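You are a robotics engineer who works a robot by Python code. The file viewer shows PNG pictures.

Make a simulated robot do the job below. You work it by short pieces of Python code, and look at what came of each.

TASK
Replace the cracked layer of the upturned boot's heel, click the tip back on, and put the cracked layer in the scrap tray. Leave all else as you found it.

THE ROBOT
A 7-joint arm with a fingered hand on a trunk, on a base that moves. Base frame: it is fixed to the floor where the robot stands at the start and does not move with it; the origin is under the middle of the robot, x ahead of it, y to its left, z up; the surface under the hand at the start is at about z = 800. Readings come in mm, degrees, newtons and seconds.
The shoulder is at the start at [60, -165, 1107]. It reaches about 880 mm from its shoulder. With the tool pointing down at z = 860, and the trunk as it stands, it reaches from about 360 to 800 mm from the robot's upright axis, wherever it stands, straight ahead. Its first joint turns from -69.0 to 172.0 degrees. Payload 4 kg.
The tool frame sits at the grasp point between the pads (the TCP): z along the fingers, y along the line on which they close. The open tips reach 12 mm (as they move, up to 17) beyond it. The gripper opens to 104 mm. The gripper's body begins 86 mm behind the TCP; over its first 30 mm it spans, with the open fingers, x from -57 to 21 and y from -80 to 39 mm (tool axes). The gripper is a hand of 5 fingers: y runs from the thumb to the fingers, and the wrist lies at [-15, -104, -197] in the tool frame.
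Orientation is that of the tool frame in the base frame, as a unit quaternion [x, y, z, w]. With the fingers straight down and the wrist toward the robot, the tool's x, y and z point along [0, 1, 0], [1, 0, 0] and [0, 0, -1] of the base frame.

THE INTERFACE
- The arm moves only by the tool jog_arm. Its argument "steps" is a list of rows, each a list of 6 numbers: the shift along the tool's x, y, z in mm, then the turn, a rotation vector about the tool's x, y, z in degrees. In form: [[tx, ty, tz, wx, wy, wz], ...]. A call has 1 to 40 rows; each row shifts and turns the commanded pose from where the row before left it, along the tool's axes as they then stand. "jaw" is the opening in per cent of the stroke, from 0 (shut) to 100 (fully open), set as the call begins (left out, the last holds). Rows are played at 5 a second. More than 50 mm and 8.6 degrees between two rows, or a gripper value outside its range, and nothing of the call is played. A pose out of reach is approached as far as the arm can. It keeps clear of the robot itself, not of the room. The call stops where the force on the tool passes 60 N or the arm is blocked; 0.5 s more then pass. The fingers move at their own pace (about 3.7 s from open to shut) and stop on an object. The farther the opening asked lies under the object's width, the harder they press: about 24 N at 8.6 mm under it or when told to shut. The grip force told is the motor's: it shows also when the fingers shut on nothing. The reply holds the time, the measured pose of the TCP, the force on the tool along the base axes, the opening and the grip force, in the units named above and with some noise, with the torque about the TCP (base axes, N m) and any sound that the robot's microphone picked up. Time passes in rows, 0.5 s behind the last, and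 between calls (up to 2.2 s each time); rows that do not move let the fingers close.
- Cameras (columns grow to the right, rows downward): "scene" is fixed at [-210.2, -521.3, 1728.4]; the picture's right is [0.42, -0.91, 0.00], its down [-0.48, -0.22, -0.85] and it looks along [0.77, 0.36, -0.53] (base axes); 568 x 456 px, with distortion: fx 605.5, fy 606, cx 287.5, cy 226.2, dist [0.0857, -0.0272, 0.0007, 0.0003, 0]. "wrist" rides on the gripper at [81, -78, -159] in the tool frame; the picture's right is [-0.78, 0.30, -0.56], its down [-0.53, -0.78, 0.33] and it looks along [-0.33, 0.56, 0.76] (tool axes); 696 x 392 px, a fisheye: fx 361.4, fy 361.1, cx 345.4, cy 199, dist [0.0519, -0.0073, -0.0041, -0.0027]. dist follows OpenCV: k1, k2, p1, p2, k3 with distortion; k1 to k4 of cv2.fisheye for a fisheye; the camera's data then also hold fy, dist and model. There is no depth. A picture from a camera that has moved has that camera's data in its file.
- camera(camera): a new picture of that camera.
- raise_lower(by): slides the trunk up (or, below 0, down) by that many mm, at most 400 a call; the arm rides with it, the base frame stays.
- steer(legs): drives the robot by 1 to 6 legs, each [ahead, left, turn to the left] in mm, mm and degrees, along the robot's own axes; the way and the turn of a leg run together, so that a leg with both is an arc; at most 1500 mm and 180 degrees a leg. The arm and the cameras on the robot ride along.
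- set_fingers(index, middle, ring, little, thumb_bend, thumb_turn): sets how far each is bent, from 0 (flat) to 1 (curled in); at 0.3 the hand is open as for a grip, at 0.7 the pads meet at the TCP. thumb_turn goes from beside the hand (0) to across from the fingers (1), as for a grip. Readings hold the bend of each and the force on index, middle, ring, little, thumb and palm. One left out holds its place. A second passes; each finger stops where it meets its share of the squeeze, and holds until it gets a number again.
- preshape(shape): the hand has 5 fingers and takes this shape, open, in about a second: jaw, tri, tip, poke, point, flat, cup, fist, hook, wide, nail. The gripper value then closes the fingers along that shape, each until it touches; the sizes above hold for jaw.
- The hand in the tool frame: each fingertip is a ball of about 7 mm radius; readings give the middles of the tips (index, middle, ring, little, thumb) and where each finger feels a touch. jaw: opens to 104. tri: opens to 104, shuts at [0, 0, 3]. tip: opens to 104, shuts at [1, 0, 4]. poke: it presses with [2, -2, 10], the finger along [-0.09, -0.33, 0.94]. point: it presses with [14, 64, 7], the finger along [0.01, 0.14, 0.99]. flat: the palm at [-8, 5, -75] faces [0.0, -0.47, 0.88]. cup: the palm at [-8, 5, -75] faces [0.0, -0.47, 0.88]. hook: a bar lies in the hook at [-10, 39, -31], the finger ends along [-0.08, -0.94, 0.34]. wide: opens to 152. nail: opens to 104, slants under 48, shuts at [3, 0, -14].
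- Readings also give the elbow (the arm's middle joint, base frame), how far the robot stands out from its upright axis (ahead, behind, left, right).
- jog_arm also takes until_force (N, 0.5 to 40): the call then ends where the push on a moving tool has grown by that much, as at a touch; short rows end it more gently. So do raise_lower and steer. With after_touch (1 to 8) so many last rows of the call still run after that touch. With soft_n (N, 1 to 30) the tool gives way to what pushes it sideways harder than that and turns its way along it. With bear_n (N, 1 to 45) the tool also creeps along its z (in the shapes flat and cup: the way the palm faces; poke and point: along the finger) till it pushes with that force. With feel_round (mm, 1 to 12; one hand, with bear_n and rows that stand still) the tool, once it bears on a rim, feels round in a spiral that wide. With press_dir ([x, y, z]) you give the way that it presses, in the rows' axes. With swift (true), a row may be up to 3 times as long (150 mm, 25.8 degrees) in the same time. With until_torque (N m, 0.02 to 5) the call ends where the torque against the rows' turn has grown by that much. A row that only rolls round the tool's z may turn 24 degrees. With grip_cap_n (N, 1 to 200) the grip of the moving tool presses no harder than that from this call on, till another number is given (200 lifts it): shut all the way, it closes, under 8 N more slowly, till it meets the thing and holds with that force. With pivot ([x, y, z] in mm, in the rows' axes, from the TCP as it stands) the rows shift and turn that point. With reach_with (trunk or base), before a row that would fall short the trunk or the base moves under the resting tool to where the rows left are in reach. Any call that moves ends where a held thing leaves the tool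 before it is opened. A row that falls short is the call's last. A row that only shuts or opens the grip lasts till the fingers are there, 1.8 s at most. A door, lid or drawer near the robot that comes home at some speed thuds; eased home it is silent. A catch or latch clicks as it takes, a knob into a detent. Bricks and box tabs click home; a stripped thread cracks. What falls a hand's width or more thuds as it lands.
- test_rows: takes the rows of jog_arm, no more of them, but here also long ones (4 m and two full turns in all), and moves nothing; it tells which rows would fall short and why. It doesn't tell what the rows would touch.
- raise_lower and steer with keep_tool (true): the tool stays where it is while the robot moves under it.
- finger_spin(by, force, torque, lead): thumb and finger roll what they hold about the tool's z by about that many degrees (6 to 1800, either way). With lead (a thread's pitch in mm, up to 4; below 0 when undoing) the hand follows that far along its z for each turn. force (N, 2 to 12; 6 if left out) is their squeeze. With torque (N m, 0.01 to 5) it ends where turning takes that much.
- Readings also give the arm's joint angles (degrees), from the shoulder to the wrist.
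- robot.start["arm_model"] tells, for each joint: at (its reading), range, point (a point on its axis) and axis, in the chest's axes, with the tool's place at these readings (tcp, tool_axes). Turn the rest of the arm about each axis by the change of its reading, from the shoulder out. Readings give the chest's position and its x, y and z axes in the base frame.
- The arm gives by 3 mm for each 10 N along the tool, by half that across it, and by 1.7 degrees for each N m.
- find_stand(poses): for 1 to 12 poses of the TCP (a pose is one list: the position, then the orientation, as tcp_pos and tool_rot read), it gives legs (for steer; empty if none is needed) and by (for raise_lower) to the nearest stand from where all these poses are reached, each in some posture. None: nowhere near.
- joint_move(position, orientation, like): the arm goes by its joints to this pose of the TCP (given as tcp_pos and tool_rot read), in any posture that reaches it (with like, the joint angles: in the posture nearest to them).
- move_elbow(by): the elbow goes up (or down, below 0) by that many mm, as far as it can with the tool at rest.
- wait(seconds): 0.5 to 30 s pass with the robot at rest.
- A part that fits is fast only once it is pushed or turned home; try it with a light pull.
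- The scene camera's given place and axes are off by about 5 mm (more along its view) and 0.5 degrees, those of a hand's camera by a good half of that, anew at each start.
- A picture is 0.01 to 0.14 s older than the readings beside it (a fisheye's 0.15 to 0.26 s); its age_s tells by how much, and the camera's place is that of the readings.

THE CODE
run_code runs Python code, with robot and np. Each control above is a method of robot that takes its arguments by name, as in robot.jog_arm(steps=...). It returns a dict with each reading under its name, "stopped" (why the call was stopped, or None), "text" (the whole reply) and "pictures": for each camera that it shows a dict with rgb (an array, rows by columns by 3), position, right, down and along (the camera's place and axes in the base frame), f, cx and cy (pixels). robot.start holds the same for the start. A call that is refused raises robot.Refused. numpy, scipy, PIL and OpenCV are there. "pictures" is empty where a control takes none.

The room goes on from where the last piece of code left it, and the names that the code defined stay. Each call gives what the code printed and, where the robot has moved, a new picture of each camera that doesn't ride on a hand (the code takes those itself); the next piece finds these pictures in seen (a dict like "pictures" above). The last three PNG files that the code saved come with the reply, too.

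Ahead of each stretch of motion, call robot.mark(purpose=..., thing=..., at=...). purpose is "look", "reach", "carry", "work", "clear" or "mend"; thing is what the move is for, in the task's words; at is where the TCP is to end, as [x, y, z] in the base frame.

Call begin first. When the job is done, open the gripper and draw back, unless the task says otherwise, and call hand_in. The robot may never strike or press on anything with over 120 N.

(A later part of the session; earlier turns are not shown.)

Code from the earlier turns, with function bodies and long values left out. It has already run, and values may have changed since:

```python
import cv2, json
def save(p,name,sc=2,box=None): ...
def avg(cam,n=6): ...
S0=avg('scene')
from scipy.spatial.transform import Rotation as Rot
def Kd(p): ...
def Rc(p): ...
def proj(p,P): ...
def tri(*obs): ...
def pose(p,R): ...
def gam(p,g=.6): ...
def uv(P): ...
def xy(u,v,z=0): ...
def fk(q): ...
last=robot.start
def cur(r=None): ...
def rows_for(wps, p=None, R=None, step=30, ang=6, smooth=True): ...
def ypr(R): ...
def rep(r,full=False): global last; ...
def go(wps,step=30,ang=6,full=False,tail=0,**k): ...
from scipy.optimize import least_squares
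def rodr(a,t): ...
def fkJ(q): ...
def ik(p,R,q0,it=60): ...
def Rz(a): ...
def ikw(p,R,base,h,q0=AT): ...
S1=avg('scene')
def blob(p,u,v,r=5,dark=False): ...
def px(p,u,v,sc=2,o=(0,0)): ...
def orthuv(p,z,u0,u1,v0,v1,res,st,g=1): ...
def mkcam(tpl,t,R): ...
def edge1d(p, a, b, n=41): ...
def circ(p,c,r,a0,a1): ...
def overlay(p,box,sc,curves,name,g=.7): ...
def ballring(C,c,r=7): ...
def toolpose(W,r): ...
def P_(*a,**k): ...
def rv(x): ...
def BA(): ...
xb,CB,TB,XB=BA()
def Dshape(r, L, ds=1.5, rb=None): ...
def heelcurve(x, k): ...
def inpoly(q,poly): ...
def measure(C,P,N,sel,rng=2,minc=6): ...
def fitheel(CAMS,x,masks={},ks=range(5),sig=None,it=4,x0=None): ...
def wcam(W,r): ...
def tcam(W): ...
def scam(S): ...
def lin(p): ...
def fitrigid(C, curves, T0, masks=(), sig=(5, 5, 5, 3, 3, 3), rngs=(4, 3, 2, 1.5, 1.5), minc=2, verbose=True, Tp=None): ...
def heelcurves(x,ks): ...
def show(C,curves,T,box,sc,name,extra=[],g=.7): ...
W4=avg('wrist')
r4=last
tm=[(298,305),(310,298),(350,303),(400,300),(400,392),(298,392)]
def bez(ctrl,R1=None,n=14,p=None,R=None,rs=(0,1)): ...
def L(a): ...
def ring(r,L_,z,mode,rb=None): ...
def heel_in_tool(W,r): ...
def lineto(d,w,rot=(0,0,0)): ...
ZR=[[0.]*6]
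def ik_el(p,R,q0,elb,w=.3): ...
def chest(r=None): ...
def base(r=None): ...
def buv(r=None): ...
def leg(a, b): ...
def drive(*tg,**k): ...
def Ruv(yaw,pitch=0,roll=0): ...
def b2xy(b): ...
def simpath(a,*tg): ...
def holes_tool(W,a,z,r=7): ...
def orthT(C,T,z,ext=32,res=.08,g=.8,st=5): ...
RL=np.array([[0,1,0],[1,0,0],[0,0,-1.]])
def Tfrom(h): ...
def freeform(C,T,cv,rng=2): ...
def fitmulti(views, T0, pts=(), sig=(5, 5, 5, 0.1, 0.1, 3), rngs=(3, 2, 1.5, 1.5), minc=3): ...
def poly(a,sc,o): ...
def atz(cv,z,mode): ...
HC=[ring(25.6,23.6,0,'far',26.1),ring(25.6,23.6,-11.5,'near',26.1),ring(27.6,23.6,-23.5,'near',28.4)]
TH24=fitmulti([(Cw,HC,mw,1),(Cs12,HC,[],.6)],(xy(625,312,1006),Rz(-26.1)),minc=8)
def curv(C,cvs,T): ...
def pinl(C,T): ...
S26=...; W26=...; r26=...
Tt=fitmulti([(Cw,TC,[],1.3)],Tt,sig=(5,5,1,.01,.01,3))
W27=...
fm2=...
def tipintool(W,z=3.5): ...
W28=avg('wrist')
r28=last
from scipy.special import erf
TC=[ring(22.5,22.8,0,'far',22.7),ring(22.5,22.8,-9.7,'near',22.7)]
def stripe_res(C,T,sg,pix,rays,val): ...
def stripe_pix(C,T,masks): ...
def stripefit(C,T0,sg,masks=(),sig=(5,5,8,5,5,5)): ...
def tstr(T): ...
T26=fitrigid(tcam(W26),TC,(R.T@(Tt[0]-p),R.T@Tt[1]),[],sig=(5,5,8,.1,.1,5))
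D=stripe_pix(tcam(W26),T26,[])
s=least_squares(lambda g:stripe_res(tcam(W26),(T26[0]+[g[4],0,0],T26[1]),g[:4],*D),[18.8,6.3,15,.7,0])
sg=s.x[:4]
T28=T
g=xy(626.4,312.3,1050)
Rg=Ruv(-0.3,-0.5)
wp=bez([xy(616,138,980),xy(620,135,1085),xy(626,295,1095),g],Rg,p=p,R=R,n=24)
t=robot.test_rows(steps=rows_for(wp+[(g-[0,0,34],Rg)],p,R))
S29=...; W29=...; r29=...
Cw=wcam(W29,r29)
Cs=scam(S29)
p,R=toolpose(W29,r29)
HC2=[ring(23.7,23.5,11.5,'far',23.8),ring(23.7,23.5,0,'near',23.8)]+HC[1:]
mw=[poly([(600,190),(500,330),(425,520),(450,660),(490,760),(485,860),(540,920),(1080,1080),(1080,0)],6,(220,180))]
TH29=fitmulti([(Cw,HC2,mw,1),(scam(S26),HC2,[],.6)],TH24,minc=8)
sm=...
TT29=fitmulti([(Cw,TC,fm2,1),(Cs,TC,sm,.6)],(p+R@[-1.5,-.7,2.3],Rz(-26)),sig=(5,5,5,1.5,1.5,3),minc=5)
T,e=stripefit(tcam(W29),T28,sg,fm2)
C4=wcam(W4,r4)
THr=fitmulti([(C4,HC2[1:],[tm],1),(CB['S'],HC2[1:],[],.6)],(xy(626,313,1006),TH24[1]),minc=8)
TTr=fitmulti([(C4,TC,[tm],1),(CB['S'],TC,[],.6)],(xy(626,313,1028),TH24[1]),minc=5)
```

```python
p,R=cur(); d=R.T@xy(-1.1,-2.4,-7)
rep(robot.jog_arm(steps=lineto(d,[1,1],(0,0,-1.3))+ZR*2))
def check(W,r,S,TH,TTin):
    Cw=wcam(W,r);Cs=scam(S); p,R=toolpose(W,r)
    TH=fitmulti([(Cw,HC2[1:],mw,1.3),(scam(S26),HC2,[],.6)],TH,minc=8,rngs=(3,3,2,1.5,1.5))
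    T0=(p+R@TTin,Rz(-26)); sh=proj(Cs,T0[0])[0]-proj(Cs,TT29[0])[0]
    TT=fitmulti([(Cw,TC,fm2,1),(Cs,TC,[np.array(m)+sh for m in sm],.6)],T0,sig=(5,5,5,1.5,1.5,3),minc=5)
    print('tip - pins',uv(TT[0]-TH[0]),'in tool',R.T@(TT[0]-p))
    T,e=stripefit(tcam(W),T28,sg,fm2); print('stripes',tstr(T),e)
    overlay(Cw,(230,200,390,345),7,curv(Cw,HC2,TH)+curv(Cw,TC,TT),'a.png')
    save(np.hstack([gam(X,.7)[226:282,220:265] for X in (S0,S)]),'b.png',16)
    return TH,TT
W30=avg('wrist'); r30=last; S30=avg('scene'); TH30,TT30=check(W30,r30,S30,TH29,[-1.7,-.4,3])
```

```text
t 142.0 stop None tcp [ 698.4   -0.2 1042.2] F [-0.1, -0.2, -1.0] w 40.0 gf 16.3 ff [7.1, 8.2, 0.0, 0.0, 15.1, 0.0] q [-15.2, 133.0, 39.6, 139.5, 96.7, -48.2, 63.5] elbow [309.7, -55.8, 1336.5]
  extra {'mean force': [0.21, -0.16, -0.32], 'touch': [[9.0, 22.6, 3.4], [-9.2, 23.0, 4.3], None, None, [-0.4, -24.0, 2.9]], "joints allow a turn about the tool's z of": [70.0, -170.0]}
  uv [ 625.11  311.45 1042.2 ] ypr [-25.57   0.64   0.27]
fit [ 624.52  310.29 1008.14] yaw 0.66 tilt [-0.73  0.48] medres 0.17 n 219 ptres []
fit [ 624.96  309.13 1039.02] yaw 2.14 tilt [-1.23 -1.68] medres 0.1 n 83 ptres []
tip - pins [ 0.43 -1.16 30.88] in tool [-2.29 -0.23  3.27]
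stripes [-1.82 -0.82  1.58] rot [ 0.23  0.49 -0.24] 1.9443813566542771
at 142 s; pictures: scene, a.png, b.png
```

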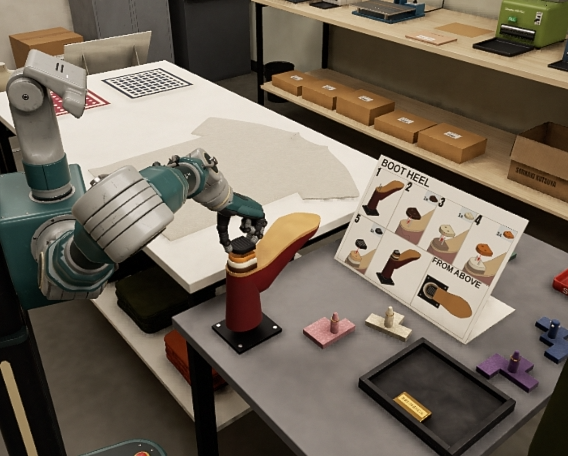

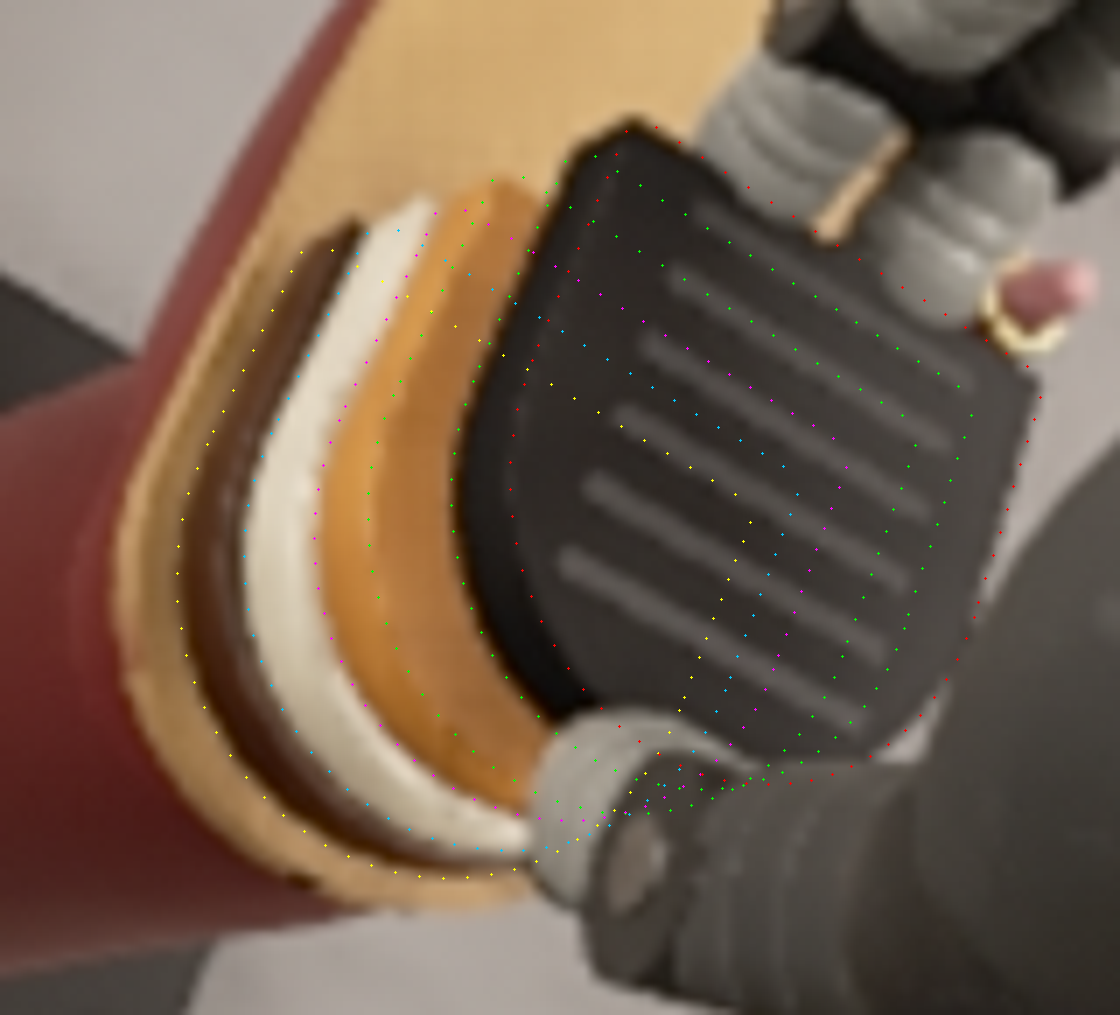

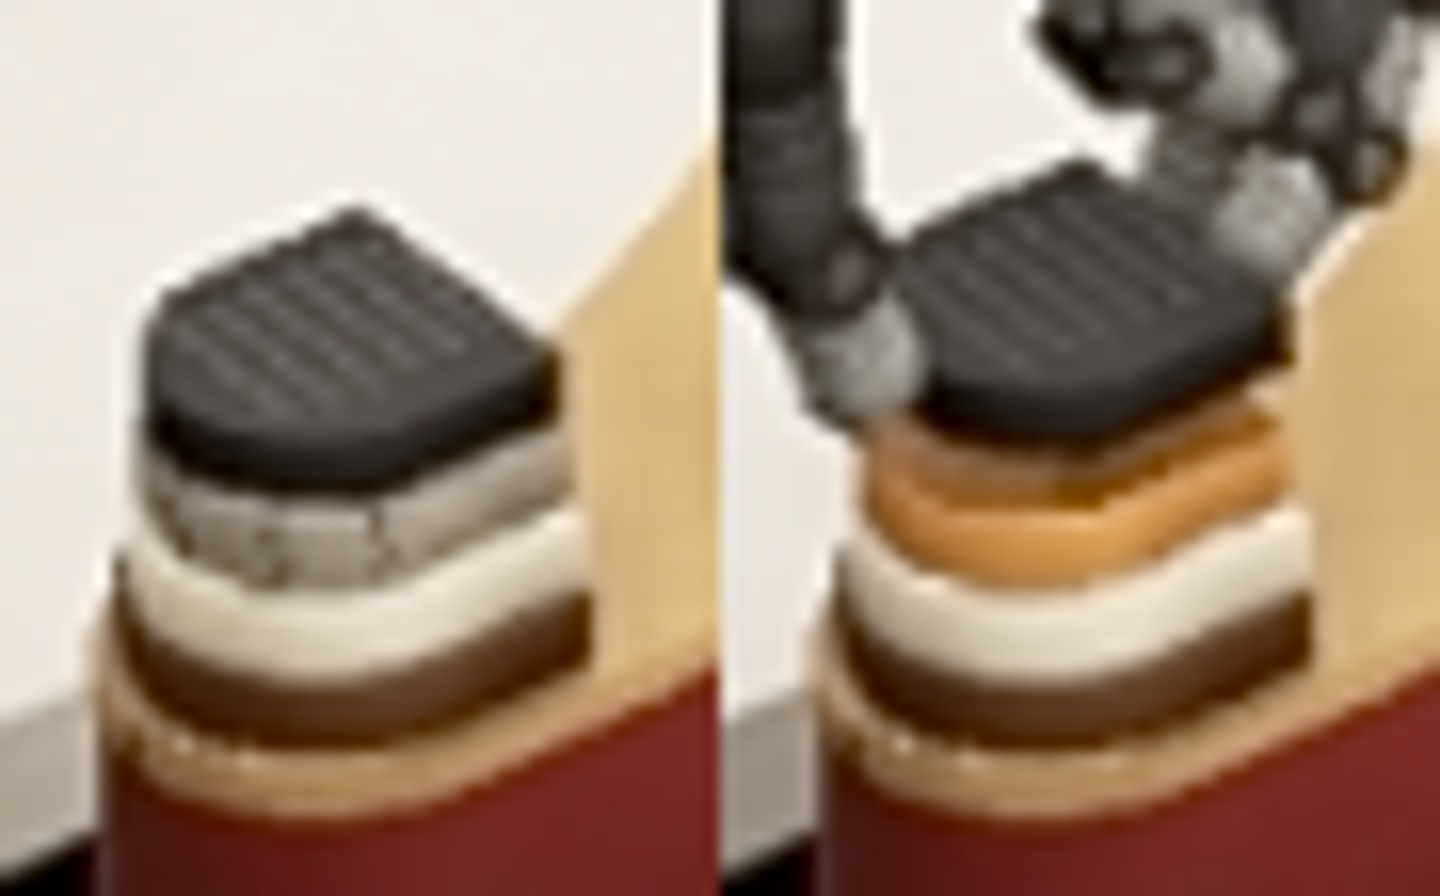

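```python
robot.mark(purpose='work',thing='heel tip',at=L(xy(624.8,312.2,1031)))
p0,R=cur(); dn=R.T@[0,0,-1.]
rows=lineto(R.T@xy(-.5,.7,-1.5),[1],(0,0,.6))+lineto(dn*12,[1]*10)
rep(robot.jog_arm(steps=rows,until_force=6),True); print('went',uv(cur()[0]-p0))
W31=avg('wrist'); r31=last; S31=avg('scene'); TH31,TT31=check(W31,r31,S31,(TH30[0],TH24[1]),[-1.7,-.4,3])
```

```text
time_s: 144.7
tcp_pos: [699.0, 0.7, 1033.6]
tool_rot: [0.848, 0.53, -0.002, -0.002]
wrist_force: [1.2, 3.3, 1.2]
ft_torque: [0.03, -0.01, -0.05]
width: 39.9
gripper_force: 15.8
shape: tri
bend: [0.54, 0.55, 1.0, 1.0, 0.55, 1.0]
finger forces: [7.2, 7.8, 0.1, 0.0, 15.9, 0.1]
fingertips: [[9.1, 26.8, 3.9], [-8.7, 26.1, 3.8], [-24.9, -3.4, -65.7], [-36.5, -4.7, -70.7], [-0.3, -29.0, 2.8]]
touch: [[8.8, 23.0, 4.3], [-8.9, 22.8, 3.3], -, -, [0.0, -24.0, 3.3]]
joint angles: [-15.8, 133.8, 38.8, 140.6, 93.6, -47.3, 66.7]
elbow: [312.7, -53.6, 1338.0]
joints allow a turn about the tool's z of: [70.0, -180.0]
trunk travel left (down, up): [-604.0, 306.0]
robot x, y, heading: [486.1, 330.9, -43.4]
stands out: [449.0, 240.0, 240.0, 482.0]
chest position: [485.2, 330.0, 1108.0]
chest axes: [[0.727, -0.6866, -0.001], [0.6866, 0.727, 0.0022], [-0.0008, -0.0022, 1.0]]
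heard: snap
stopped in row 11: the force on the tool changed by as much as was asked; the commanded pose now lies on the row's line, as far along as the tool got
  uv [ 625.25  312.52 1033.6 ] ypr [-25.99   0.32  -0.07]
went [ 0.14  1.07 -8.6 ]
fit [ 625.24  310.97 1007.56] yaw 0.43 tilt [-0.66  0.22] medres 0.2 n 215 ptres []
fit [ 625.06  311.11 1030.2 ] yaw 1.34 tilt [-0.91 -0.37] medres 0.11 n 84 ptres []
tip - pins [-0.18  0.15 22.64] in tool [-1.8  -0.48  3.23]
stripes [-1.2  -1.33  0.94] rot [ 0.64 -0.52  0.  ] 2.0962046814195054
at 145 s; pictures: scene, a.png, b.png
```

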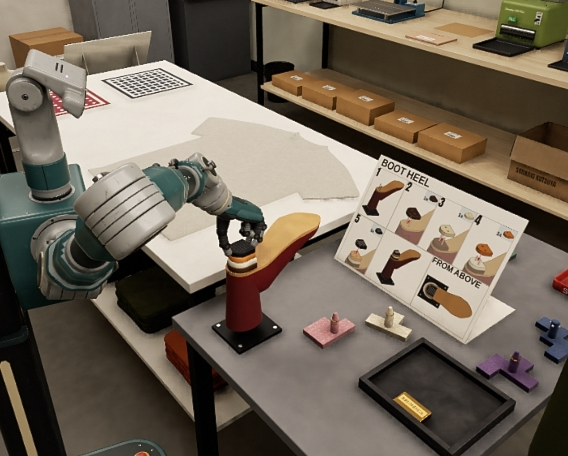

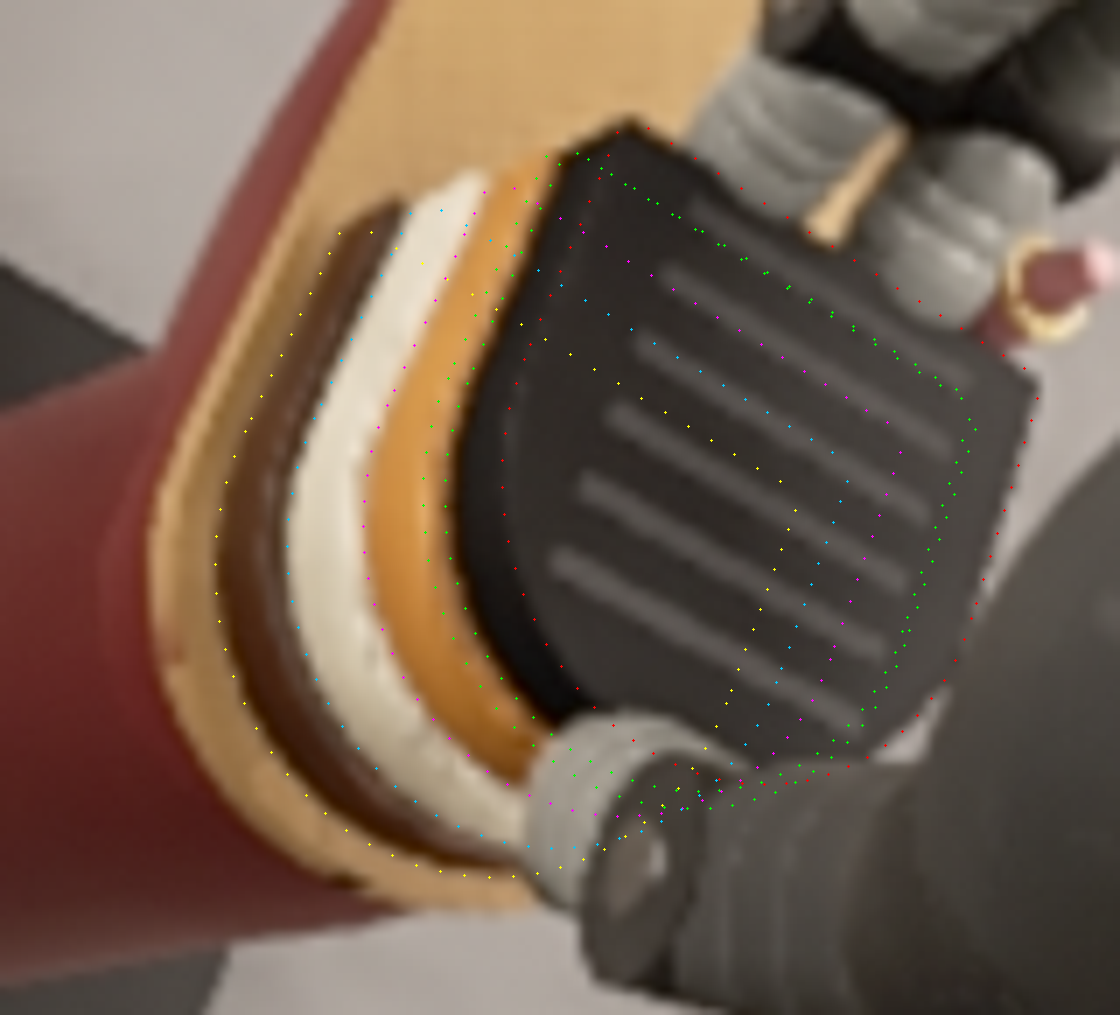

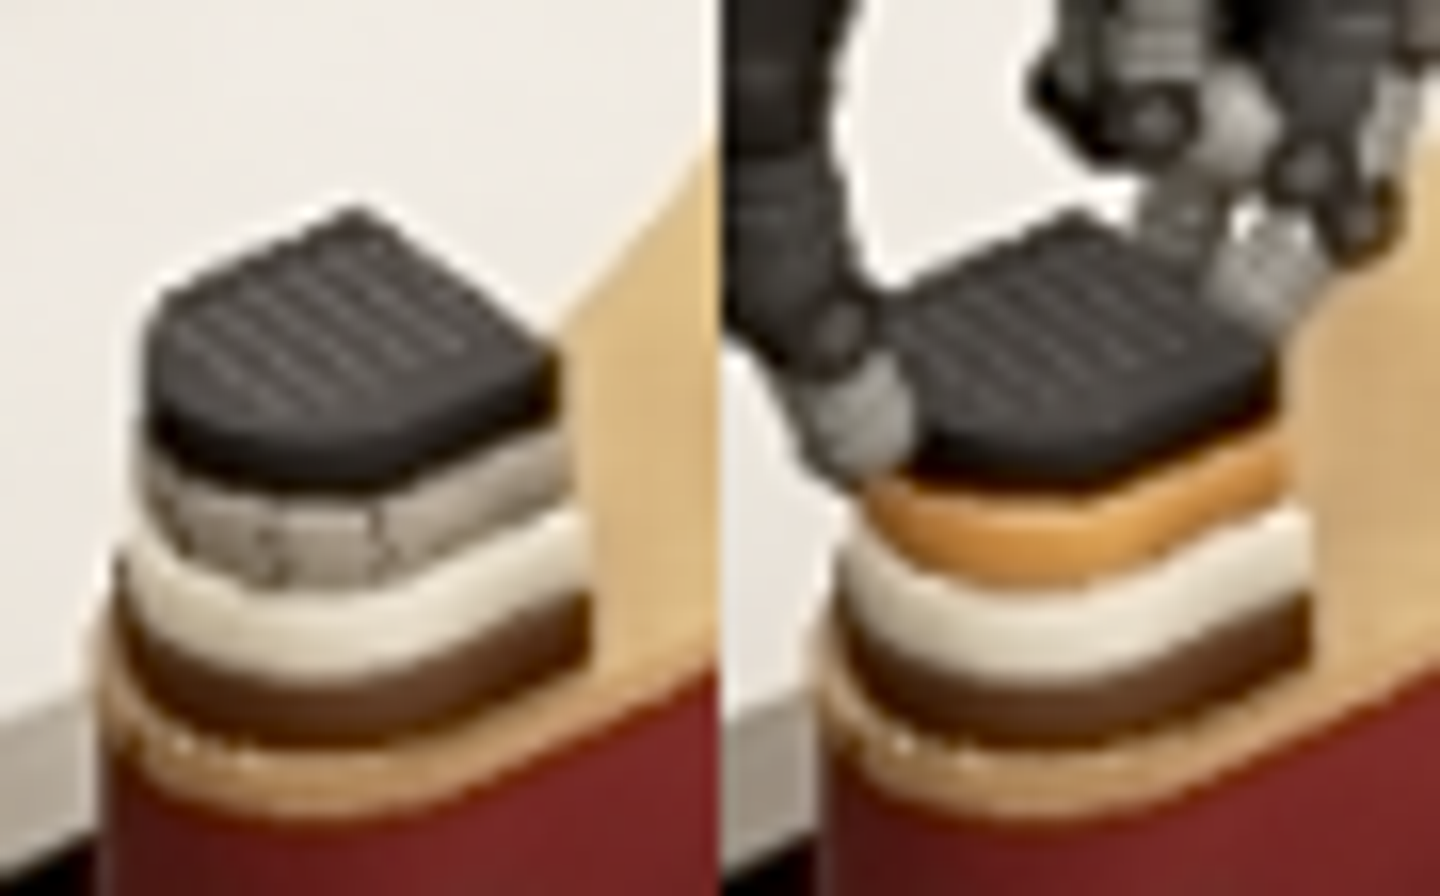

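```python
rep(robot.jog_arm(steps=[[.4,0,1.3,0,0,0],[0,0,1.3,0,0,0],[0,0,1.3,0,0,0]]+ZR*2)); print(last.get('heard'))
fz=last['mean force'][2]; zp=last['tcp_pos'][2]
up=3.9+1.3
rep(robot.jog_arm(steps=lineto([0,0,-up],[2,2,.7,.5])+ZR*3)); print(last.get('heard'))
W32=avg('wrist'); r32=last; S32=avg('scene'); TH32,TT32=check(W32,r32,S32,(TH31[0],TH24[1]),[-1.7,-.4,3])
```

```text
t 145.8 stop None tcp [ 699.6    0.5 1032. ] F [-0.5, 1.8, 6.9] w 39.8 gf 15.1 ff [7.1, 8.1, 0.0, 0.0, 16.7, 0.0] q [-16.0, 134.0, 38.7, 140.7, 92.9, -47.1, 67.3] elbow [314.0, -54.3, 1338.8]
  extra {'mean force': [0.1, 1.76, 7.11], 'touch': [[8.4, 22.6, 3.7], [-9.0, 22.0, 4.3], None, None, [-2.5, -25.4, 3.2]], "joints allow a turn about the tool's z of": [70.0, -170.0]}
  uv [ 625.87  312.61 1032.  ] ypr [-25.99   0.22  -0.13]
None
t 147.3 stop None tcp [ 698.8   -0.5 1034.2] F [1.3, 2.1, -1.2] w 39.7 gf 15.6 ff [7.4, 7.9, 0.1, 0.0, 15.6, 0.1] q [-15.6, 133.8, 38.7, 140.6, 93.8, -47.3, 66.6] elbow [312.5, -56.9, 1340.3]
  extra {'mean force': [1.09, 2.32, -1.28], 'touch': [[10.0, 22.1, 3.5], [-8.5, 23.3, 4.6], None, None, [0.1, -24.2, 2.9]], "joints allow a turn about the tool's z of": [70.0, -170.0]}
  uv [ 625.6   311.36 1034.2 ] ypr [-26.09   0.38  -0.17]
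None
fit [ 625.49  310.61 1007.68] yaw 0.9 tilt [-0.75  0.46] medres 0.22 n 215 ptres []
fit [ 625.29  310.82 1030.38] yaw 1.2 tilt [-0.81 -0.53] medres 0.09 n 85 ptres []
tip - pins [-0.21  0.21 22.71] in tool [-1.48 -0.42  3.53]
stripes [-0.74 -1.41  0.92] rot [ 0.83 -0.45 -0.1 ] 1.9885016635323853
at 147 s; pictures: scene, a.png, b.png
```

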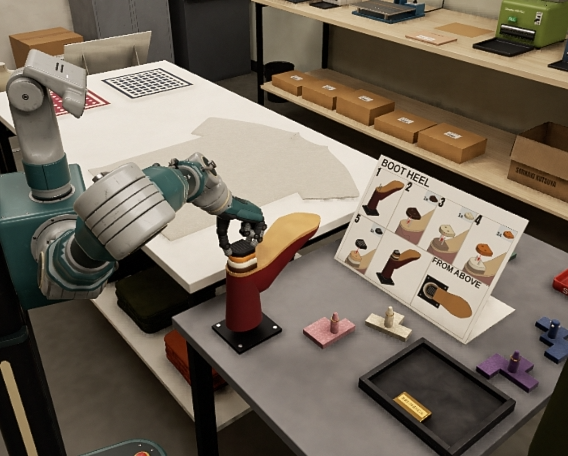

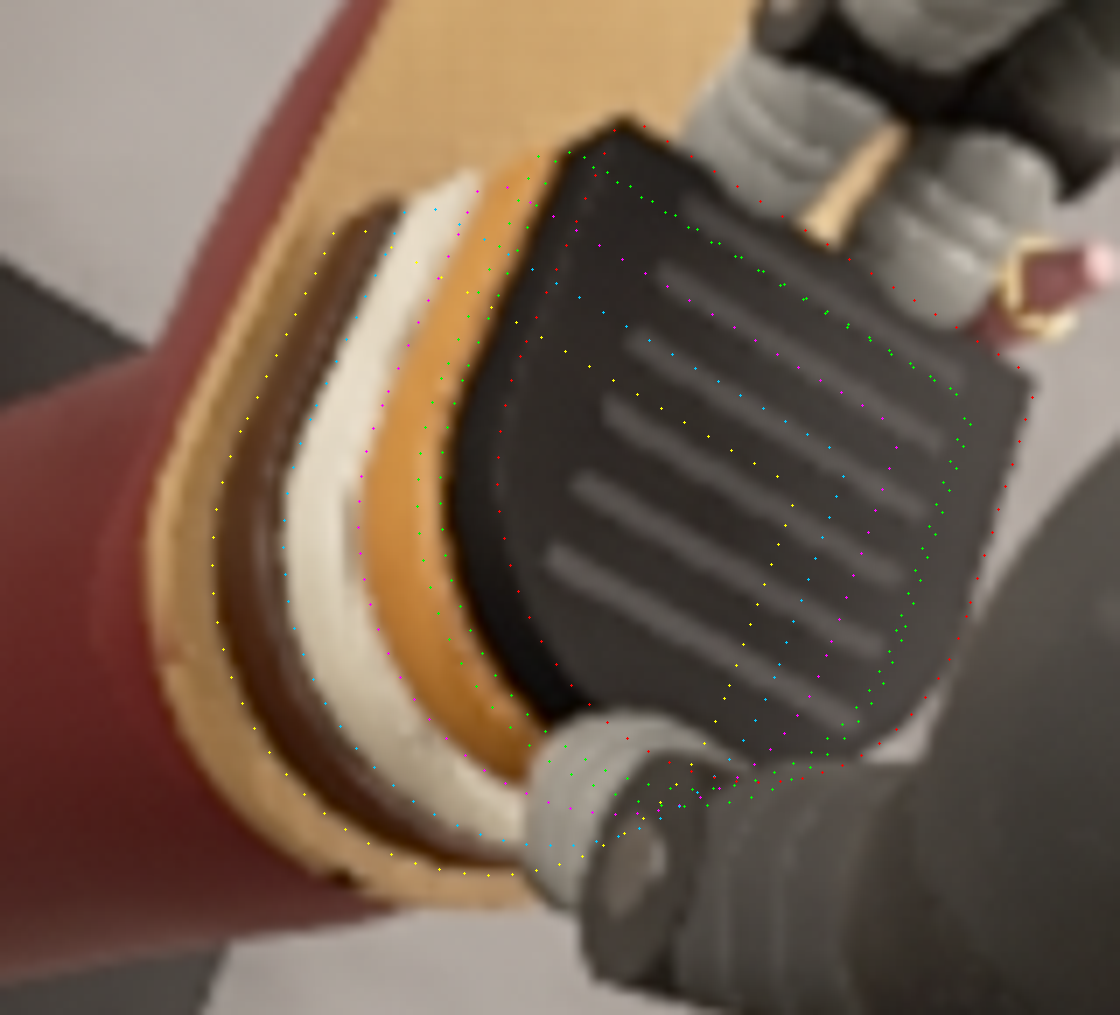

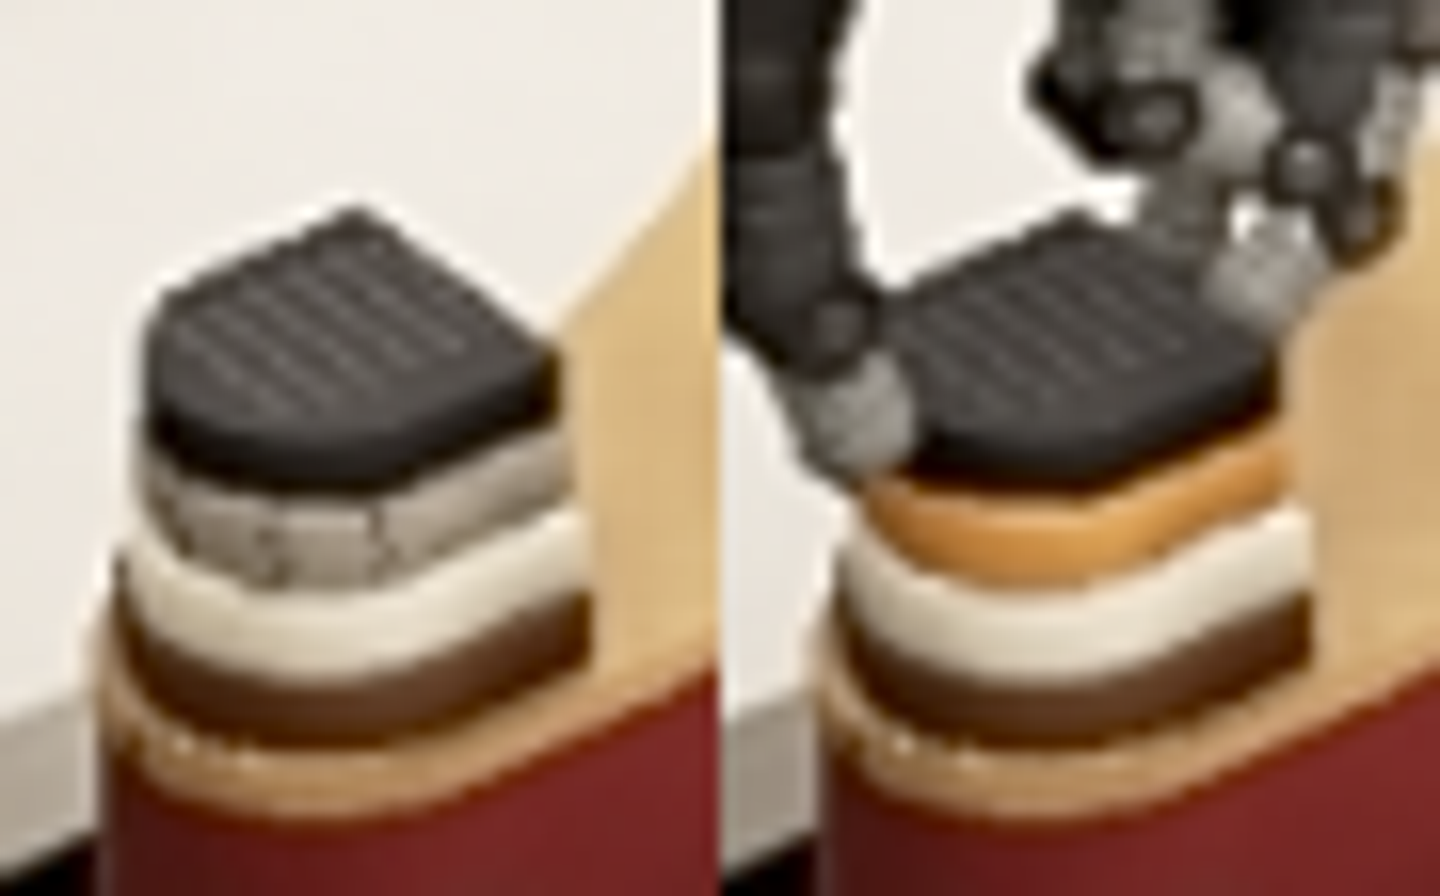

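```python
rep(robot.jog_arm(steps=lineto([.6,0,-1.3],[1,1])+ZR*3)); print([l for l in last['text'].split('\n') if 'heard' in l],[l for l in r32['text'].split('\n') if 'heard' in l])
W33=avg('wrist'); r33=last; S33=avg('scene'); TH33,TT33=check(W33,r33,S33,(TH31[0],TH24[1]),[-1.7,-.4,3])
```

```text
t 148.4 stop None tcp [ 698.6    1.  1033.7] F [1.1, -0.7, -4.9] w 39.5 gf 16.0 ff [7.3, 7.8, 0.0, 0.1, 14.4, 0.0] q [-15.5, 134.0, 39.0, 140.7, 93.9, -47.4, 66.9] elbow [314.7, -54.2, 1340.8]
  extra {'mean force': [0.9, -0.47, -4.29], 'touch': [[9.1, 22.2, 3.8], [-8.7, 23.8, 3.8], None, None, [-1.5, -24.2, 3.0]], "joints allow a turn about the tool's z of": [70.0, -170.0]}
  uv [ 624.75  312.61 1033.7 ] ypr [-26.09   0.38  -0.17]
[] []
fit [ 624.83  311.27 1007.39] yaw 0.59 tilt [-0.46  0.52] medres 0.19 n 216 ptres []
fit [ 624.59  311.45 1030.02] yaw 1.27 tilt [-0.57 -0.5 ] medres 0.14 n 86 ptres []
tip - pins [-0.24  0.19 22.62] in tool [-1.79 -0.37  3.7 ]
stripes [-1.32 -1.13  1.77] rot [ 0.76 -0.47 -0.2 ] 2.047333371038415
at 148 s; pictures: scene, a.png, b.png
```

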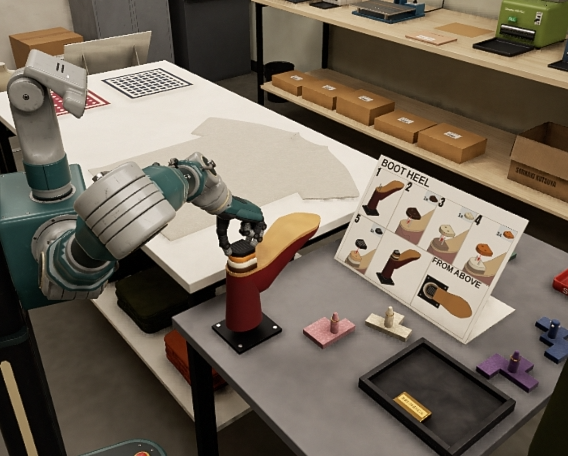

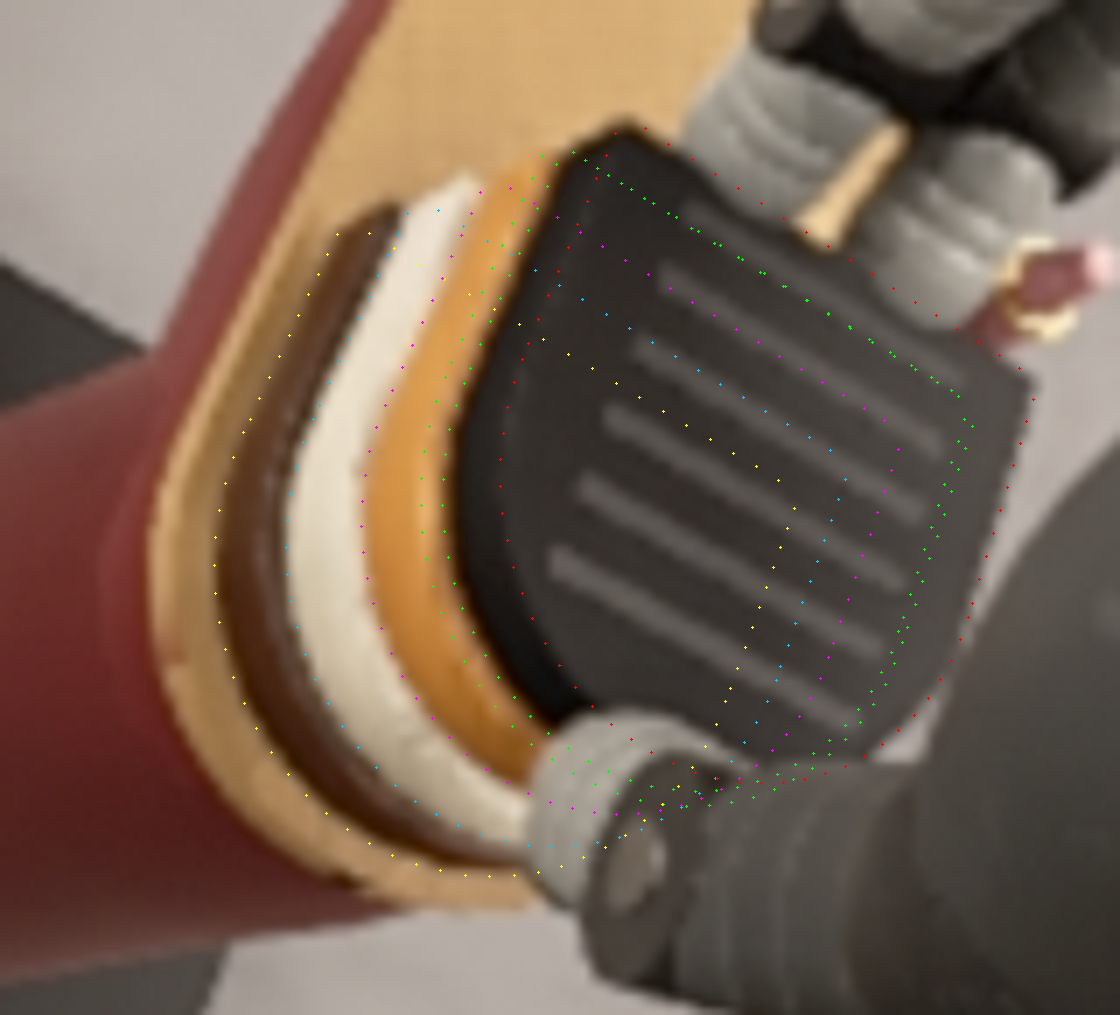

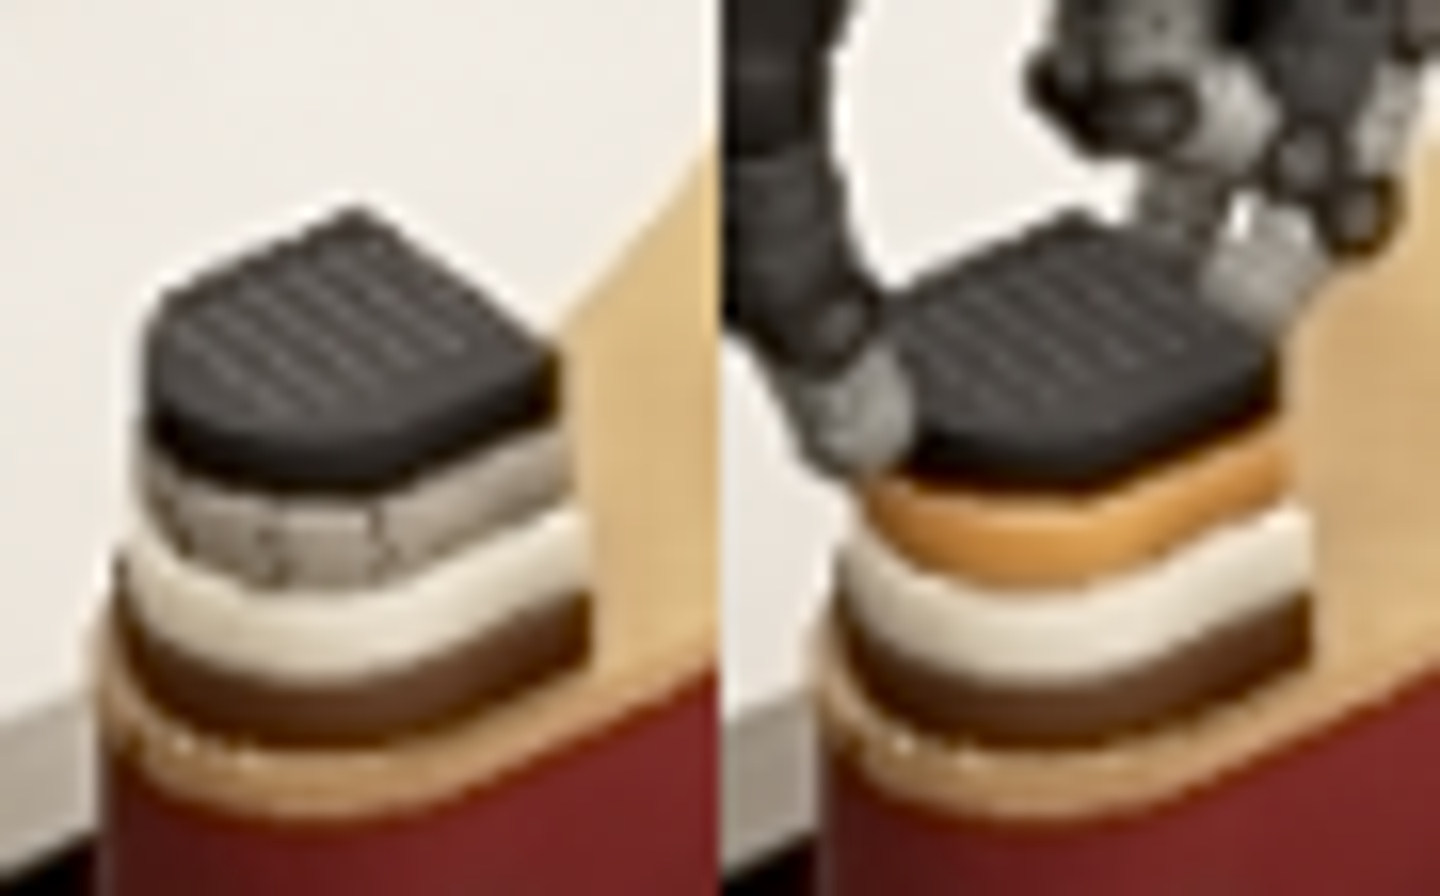

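```python
g=xy(590,200,1160); robot.mark(purpose='clear',thing='heel tip',at=L(g))
rep(robot.jog_arm(steps=[[0,0,1.8,0,0,0]]+ZR*4,jaw=62)); print([l for l in last['text'].split('\n') if 'heard' in l])
p,R=cur(); wp=bez([p+[0,0,70],xy(615,280,1140),g])
t=robot.test_rows(steps=rows_for(wp)); print(t['text'])
if last['width']>54 and t['text'].startswith('every'):
    go(wp,step=25,jaw=100); print([l for l in last['text'].split('\n') if 'heard' in l])
W34=avg('wrist'); S34=avg('scene'); save(gam(W34,.9),'a.png',2)
save(np.hstack([gam(X,.7)[226:282,220:265] for X in (S0,S34)]),'b.png',16)
save(np.hstack([X['rgb'][140:456,280:568] for X in (S1,S34)]),'c.png',2.5)
```

```text
t 150.4 stop None tcp [ 698.2    1.1 1033.9] F [-0.1, 0.3, -0.3] w 64.8 gf 0.0 ff [0.0, 0.0, 0.1, 0.1, 0.1, 0.0] q [-15.5, 133.9, 38.9, 140.6, 93.9, -47.4, 66.6] elbow [311.0, -55.5, 1343.7]
  extra {'mean force': [-0.15, -0.13, -0.12], "joints allow a turn about the tool's z of": [70.0, -170.0]}
  uv [ 624.35  312.52 1033.9 ] ypr [-25.99   0.38  -0.17]
[]
every row is in reach
fingertips at the last pose, as now bent (base frame): [[658.0, -93.0, 1156.0], [650.0, -109.0, 1156.0], [602.0, -103.0, 1216.0], [596.0, -114.0, 1223.0], [583.0, -66.0, 1158.0]]
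t 153.0 stop None tcp [ 618.8  -83.8 1160.6] F [0.7, -0.6, 0.3] w 95.7 gf 0.1 ff [0.0, 0.1, 0.1, 0.1, 0.1, 0.1] q [0.9, 114.7, 39.1, 122.9, 115.4, -73.9, 30.5] elbow [218.4, -56.0, 1260.9]
  extra {"joints allow a turn about the tool's z of": [110.0, -150.0]}
  uv [ 591.18  201.11 1160.6 ] ypr [-25.99   0.63  -0.15]
[]
at 153 s; pictures: scene, a.png, b.png, c.png
```

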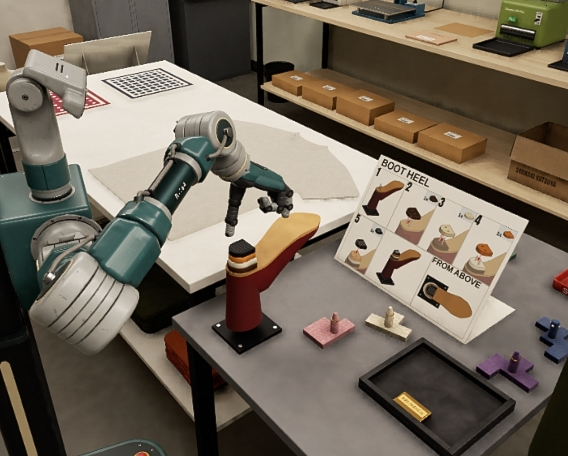

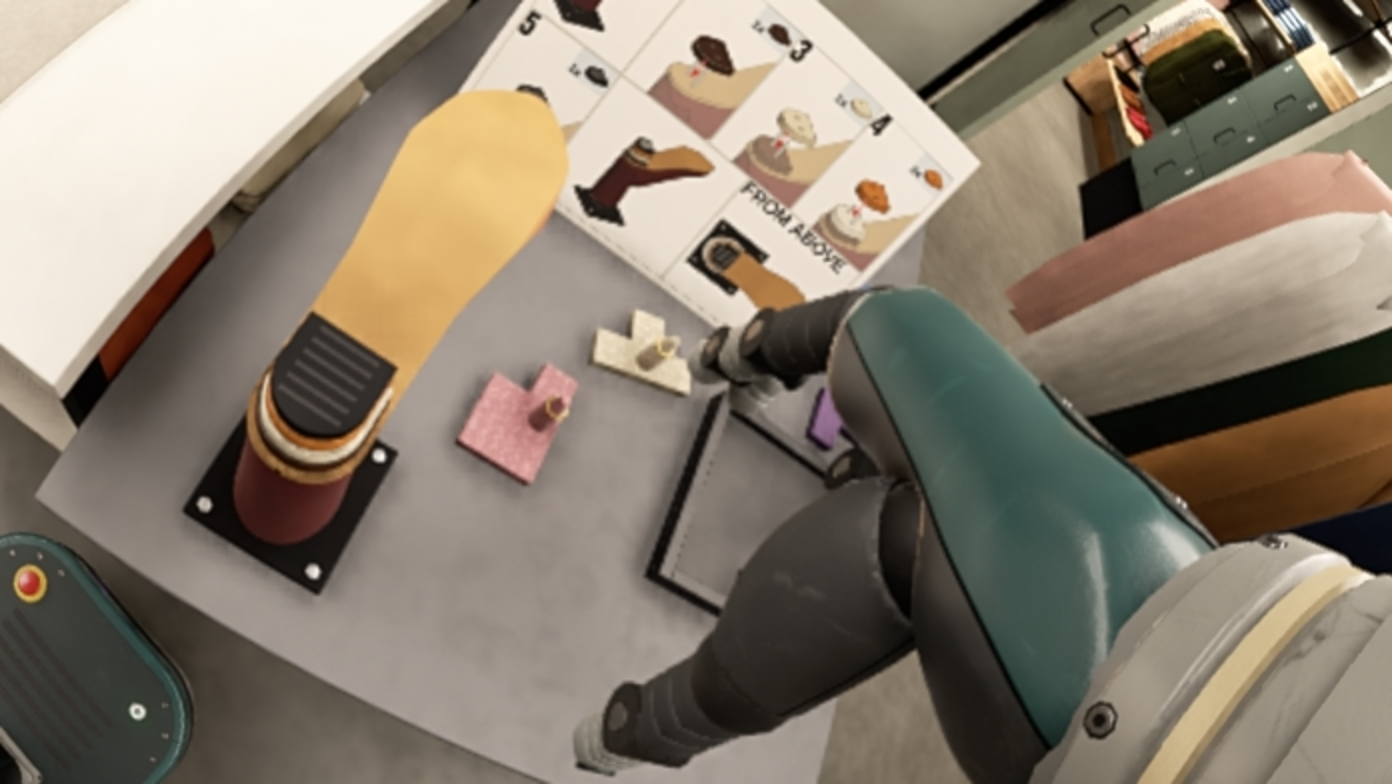

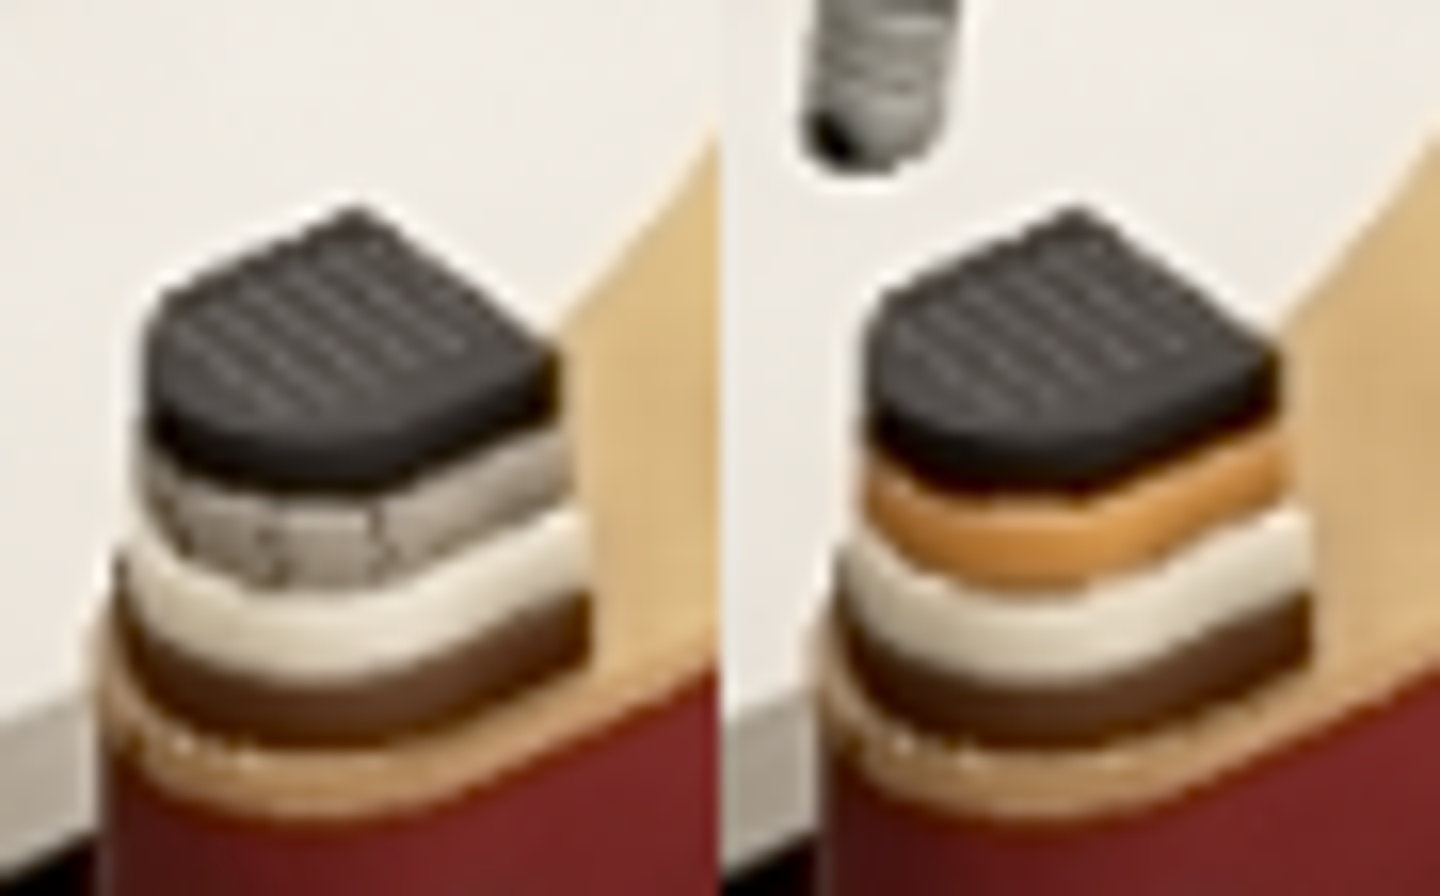

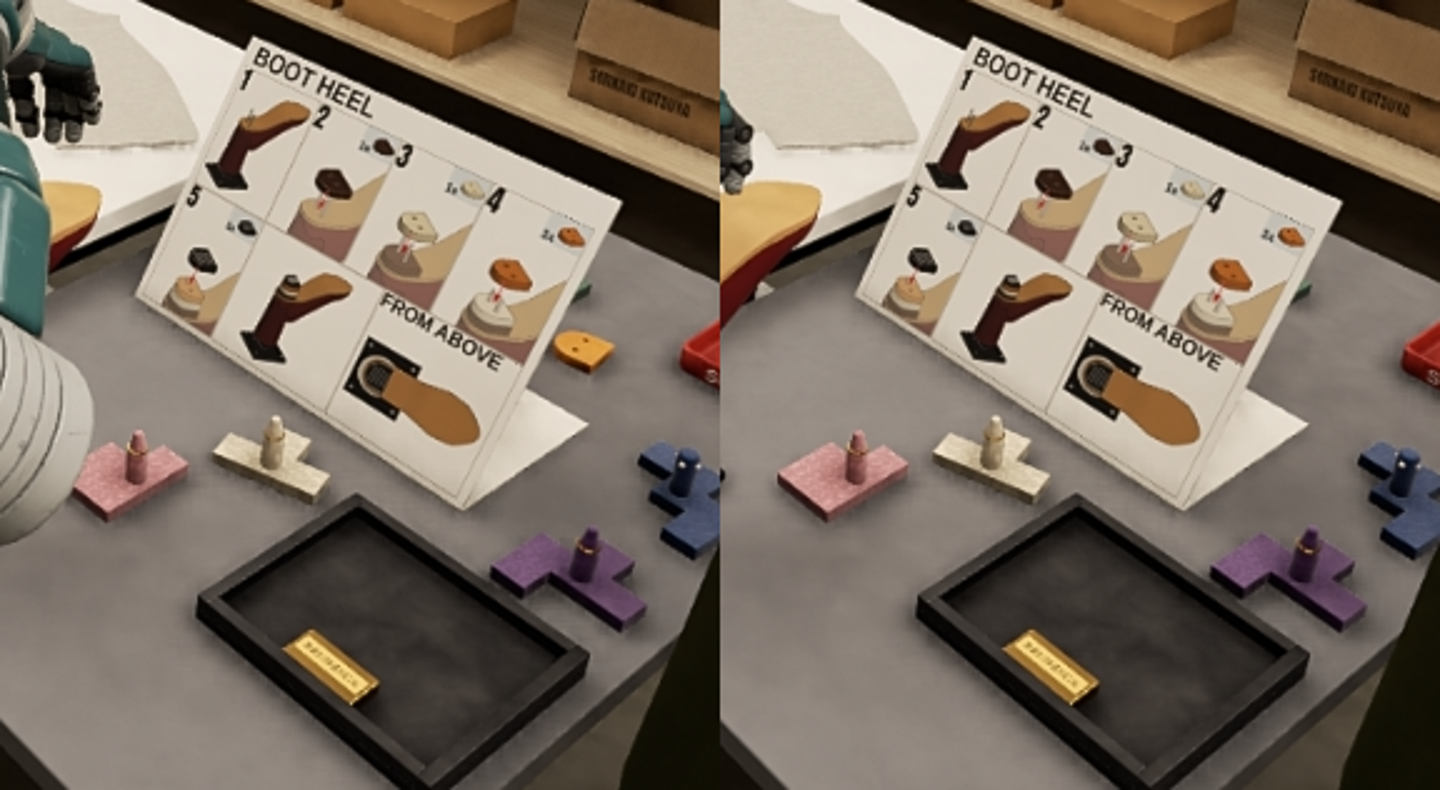

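Request:
hand_in()

```text
Handed in.
```

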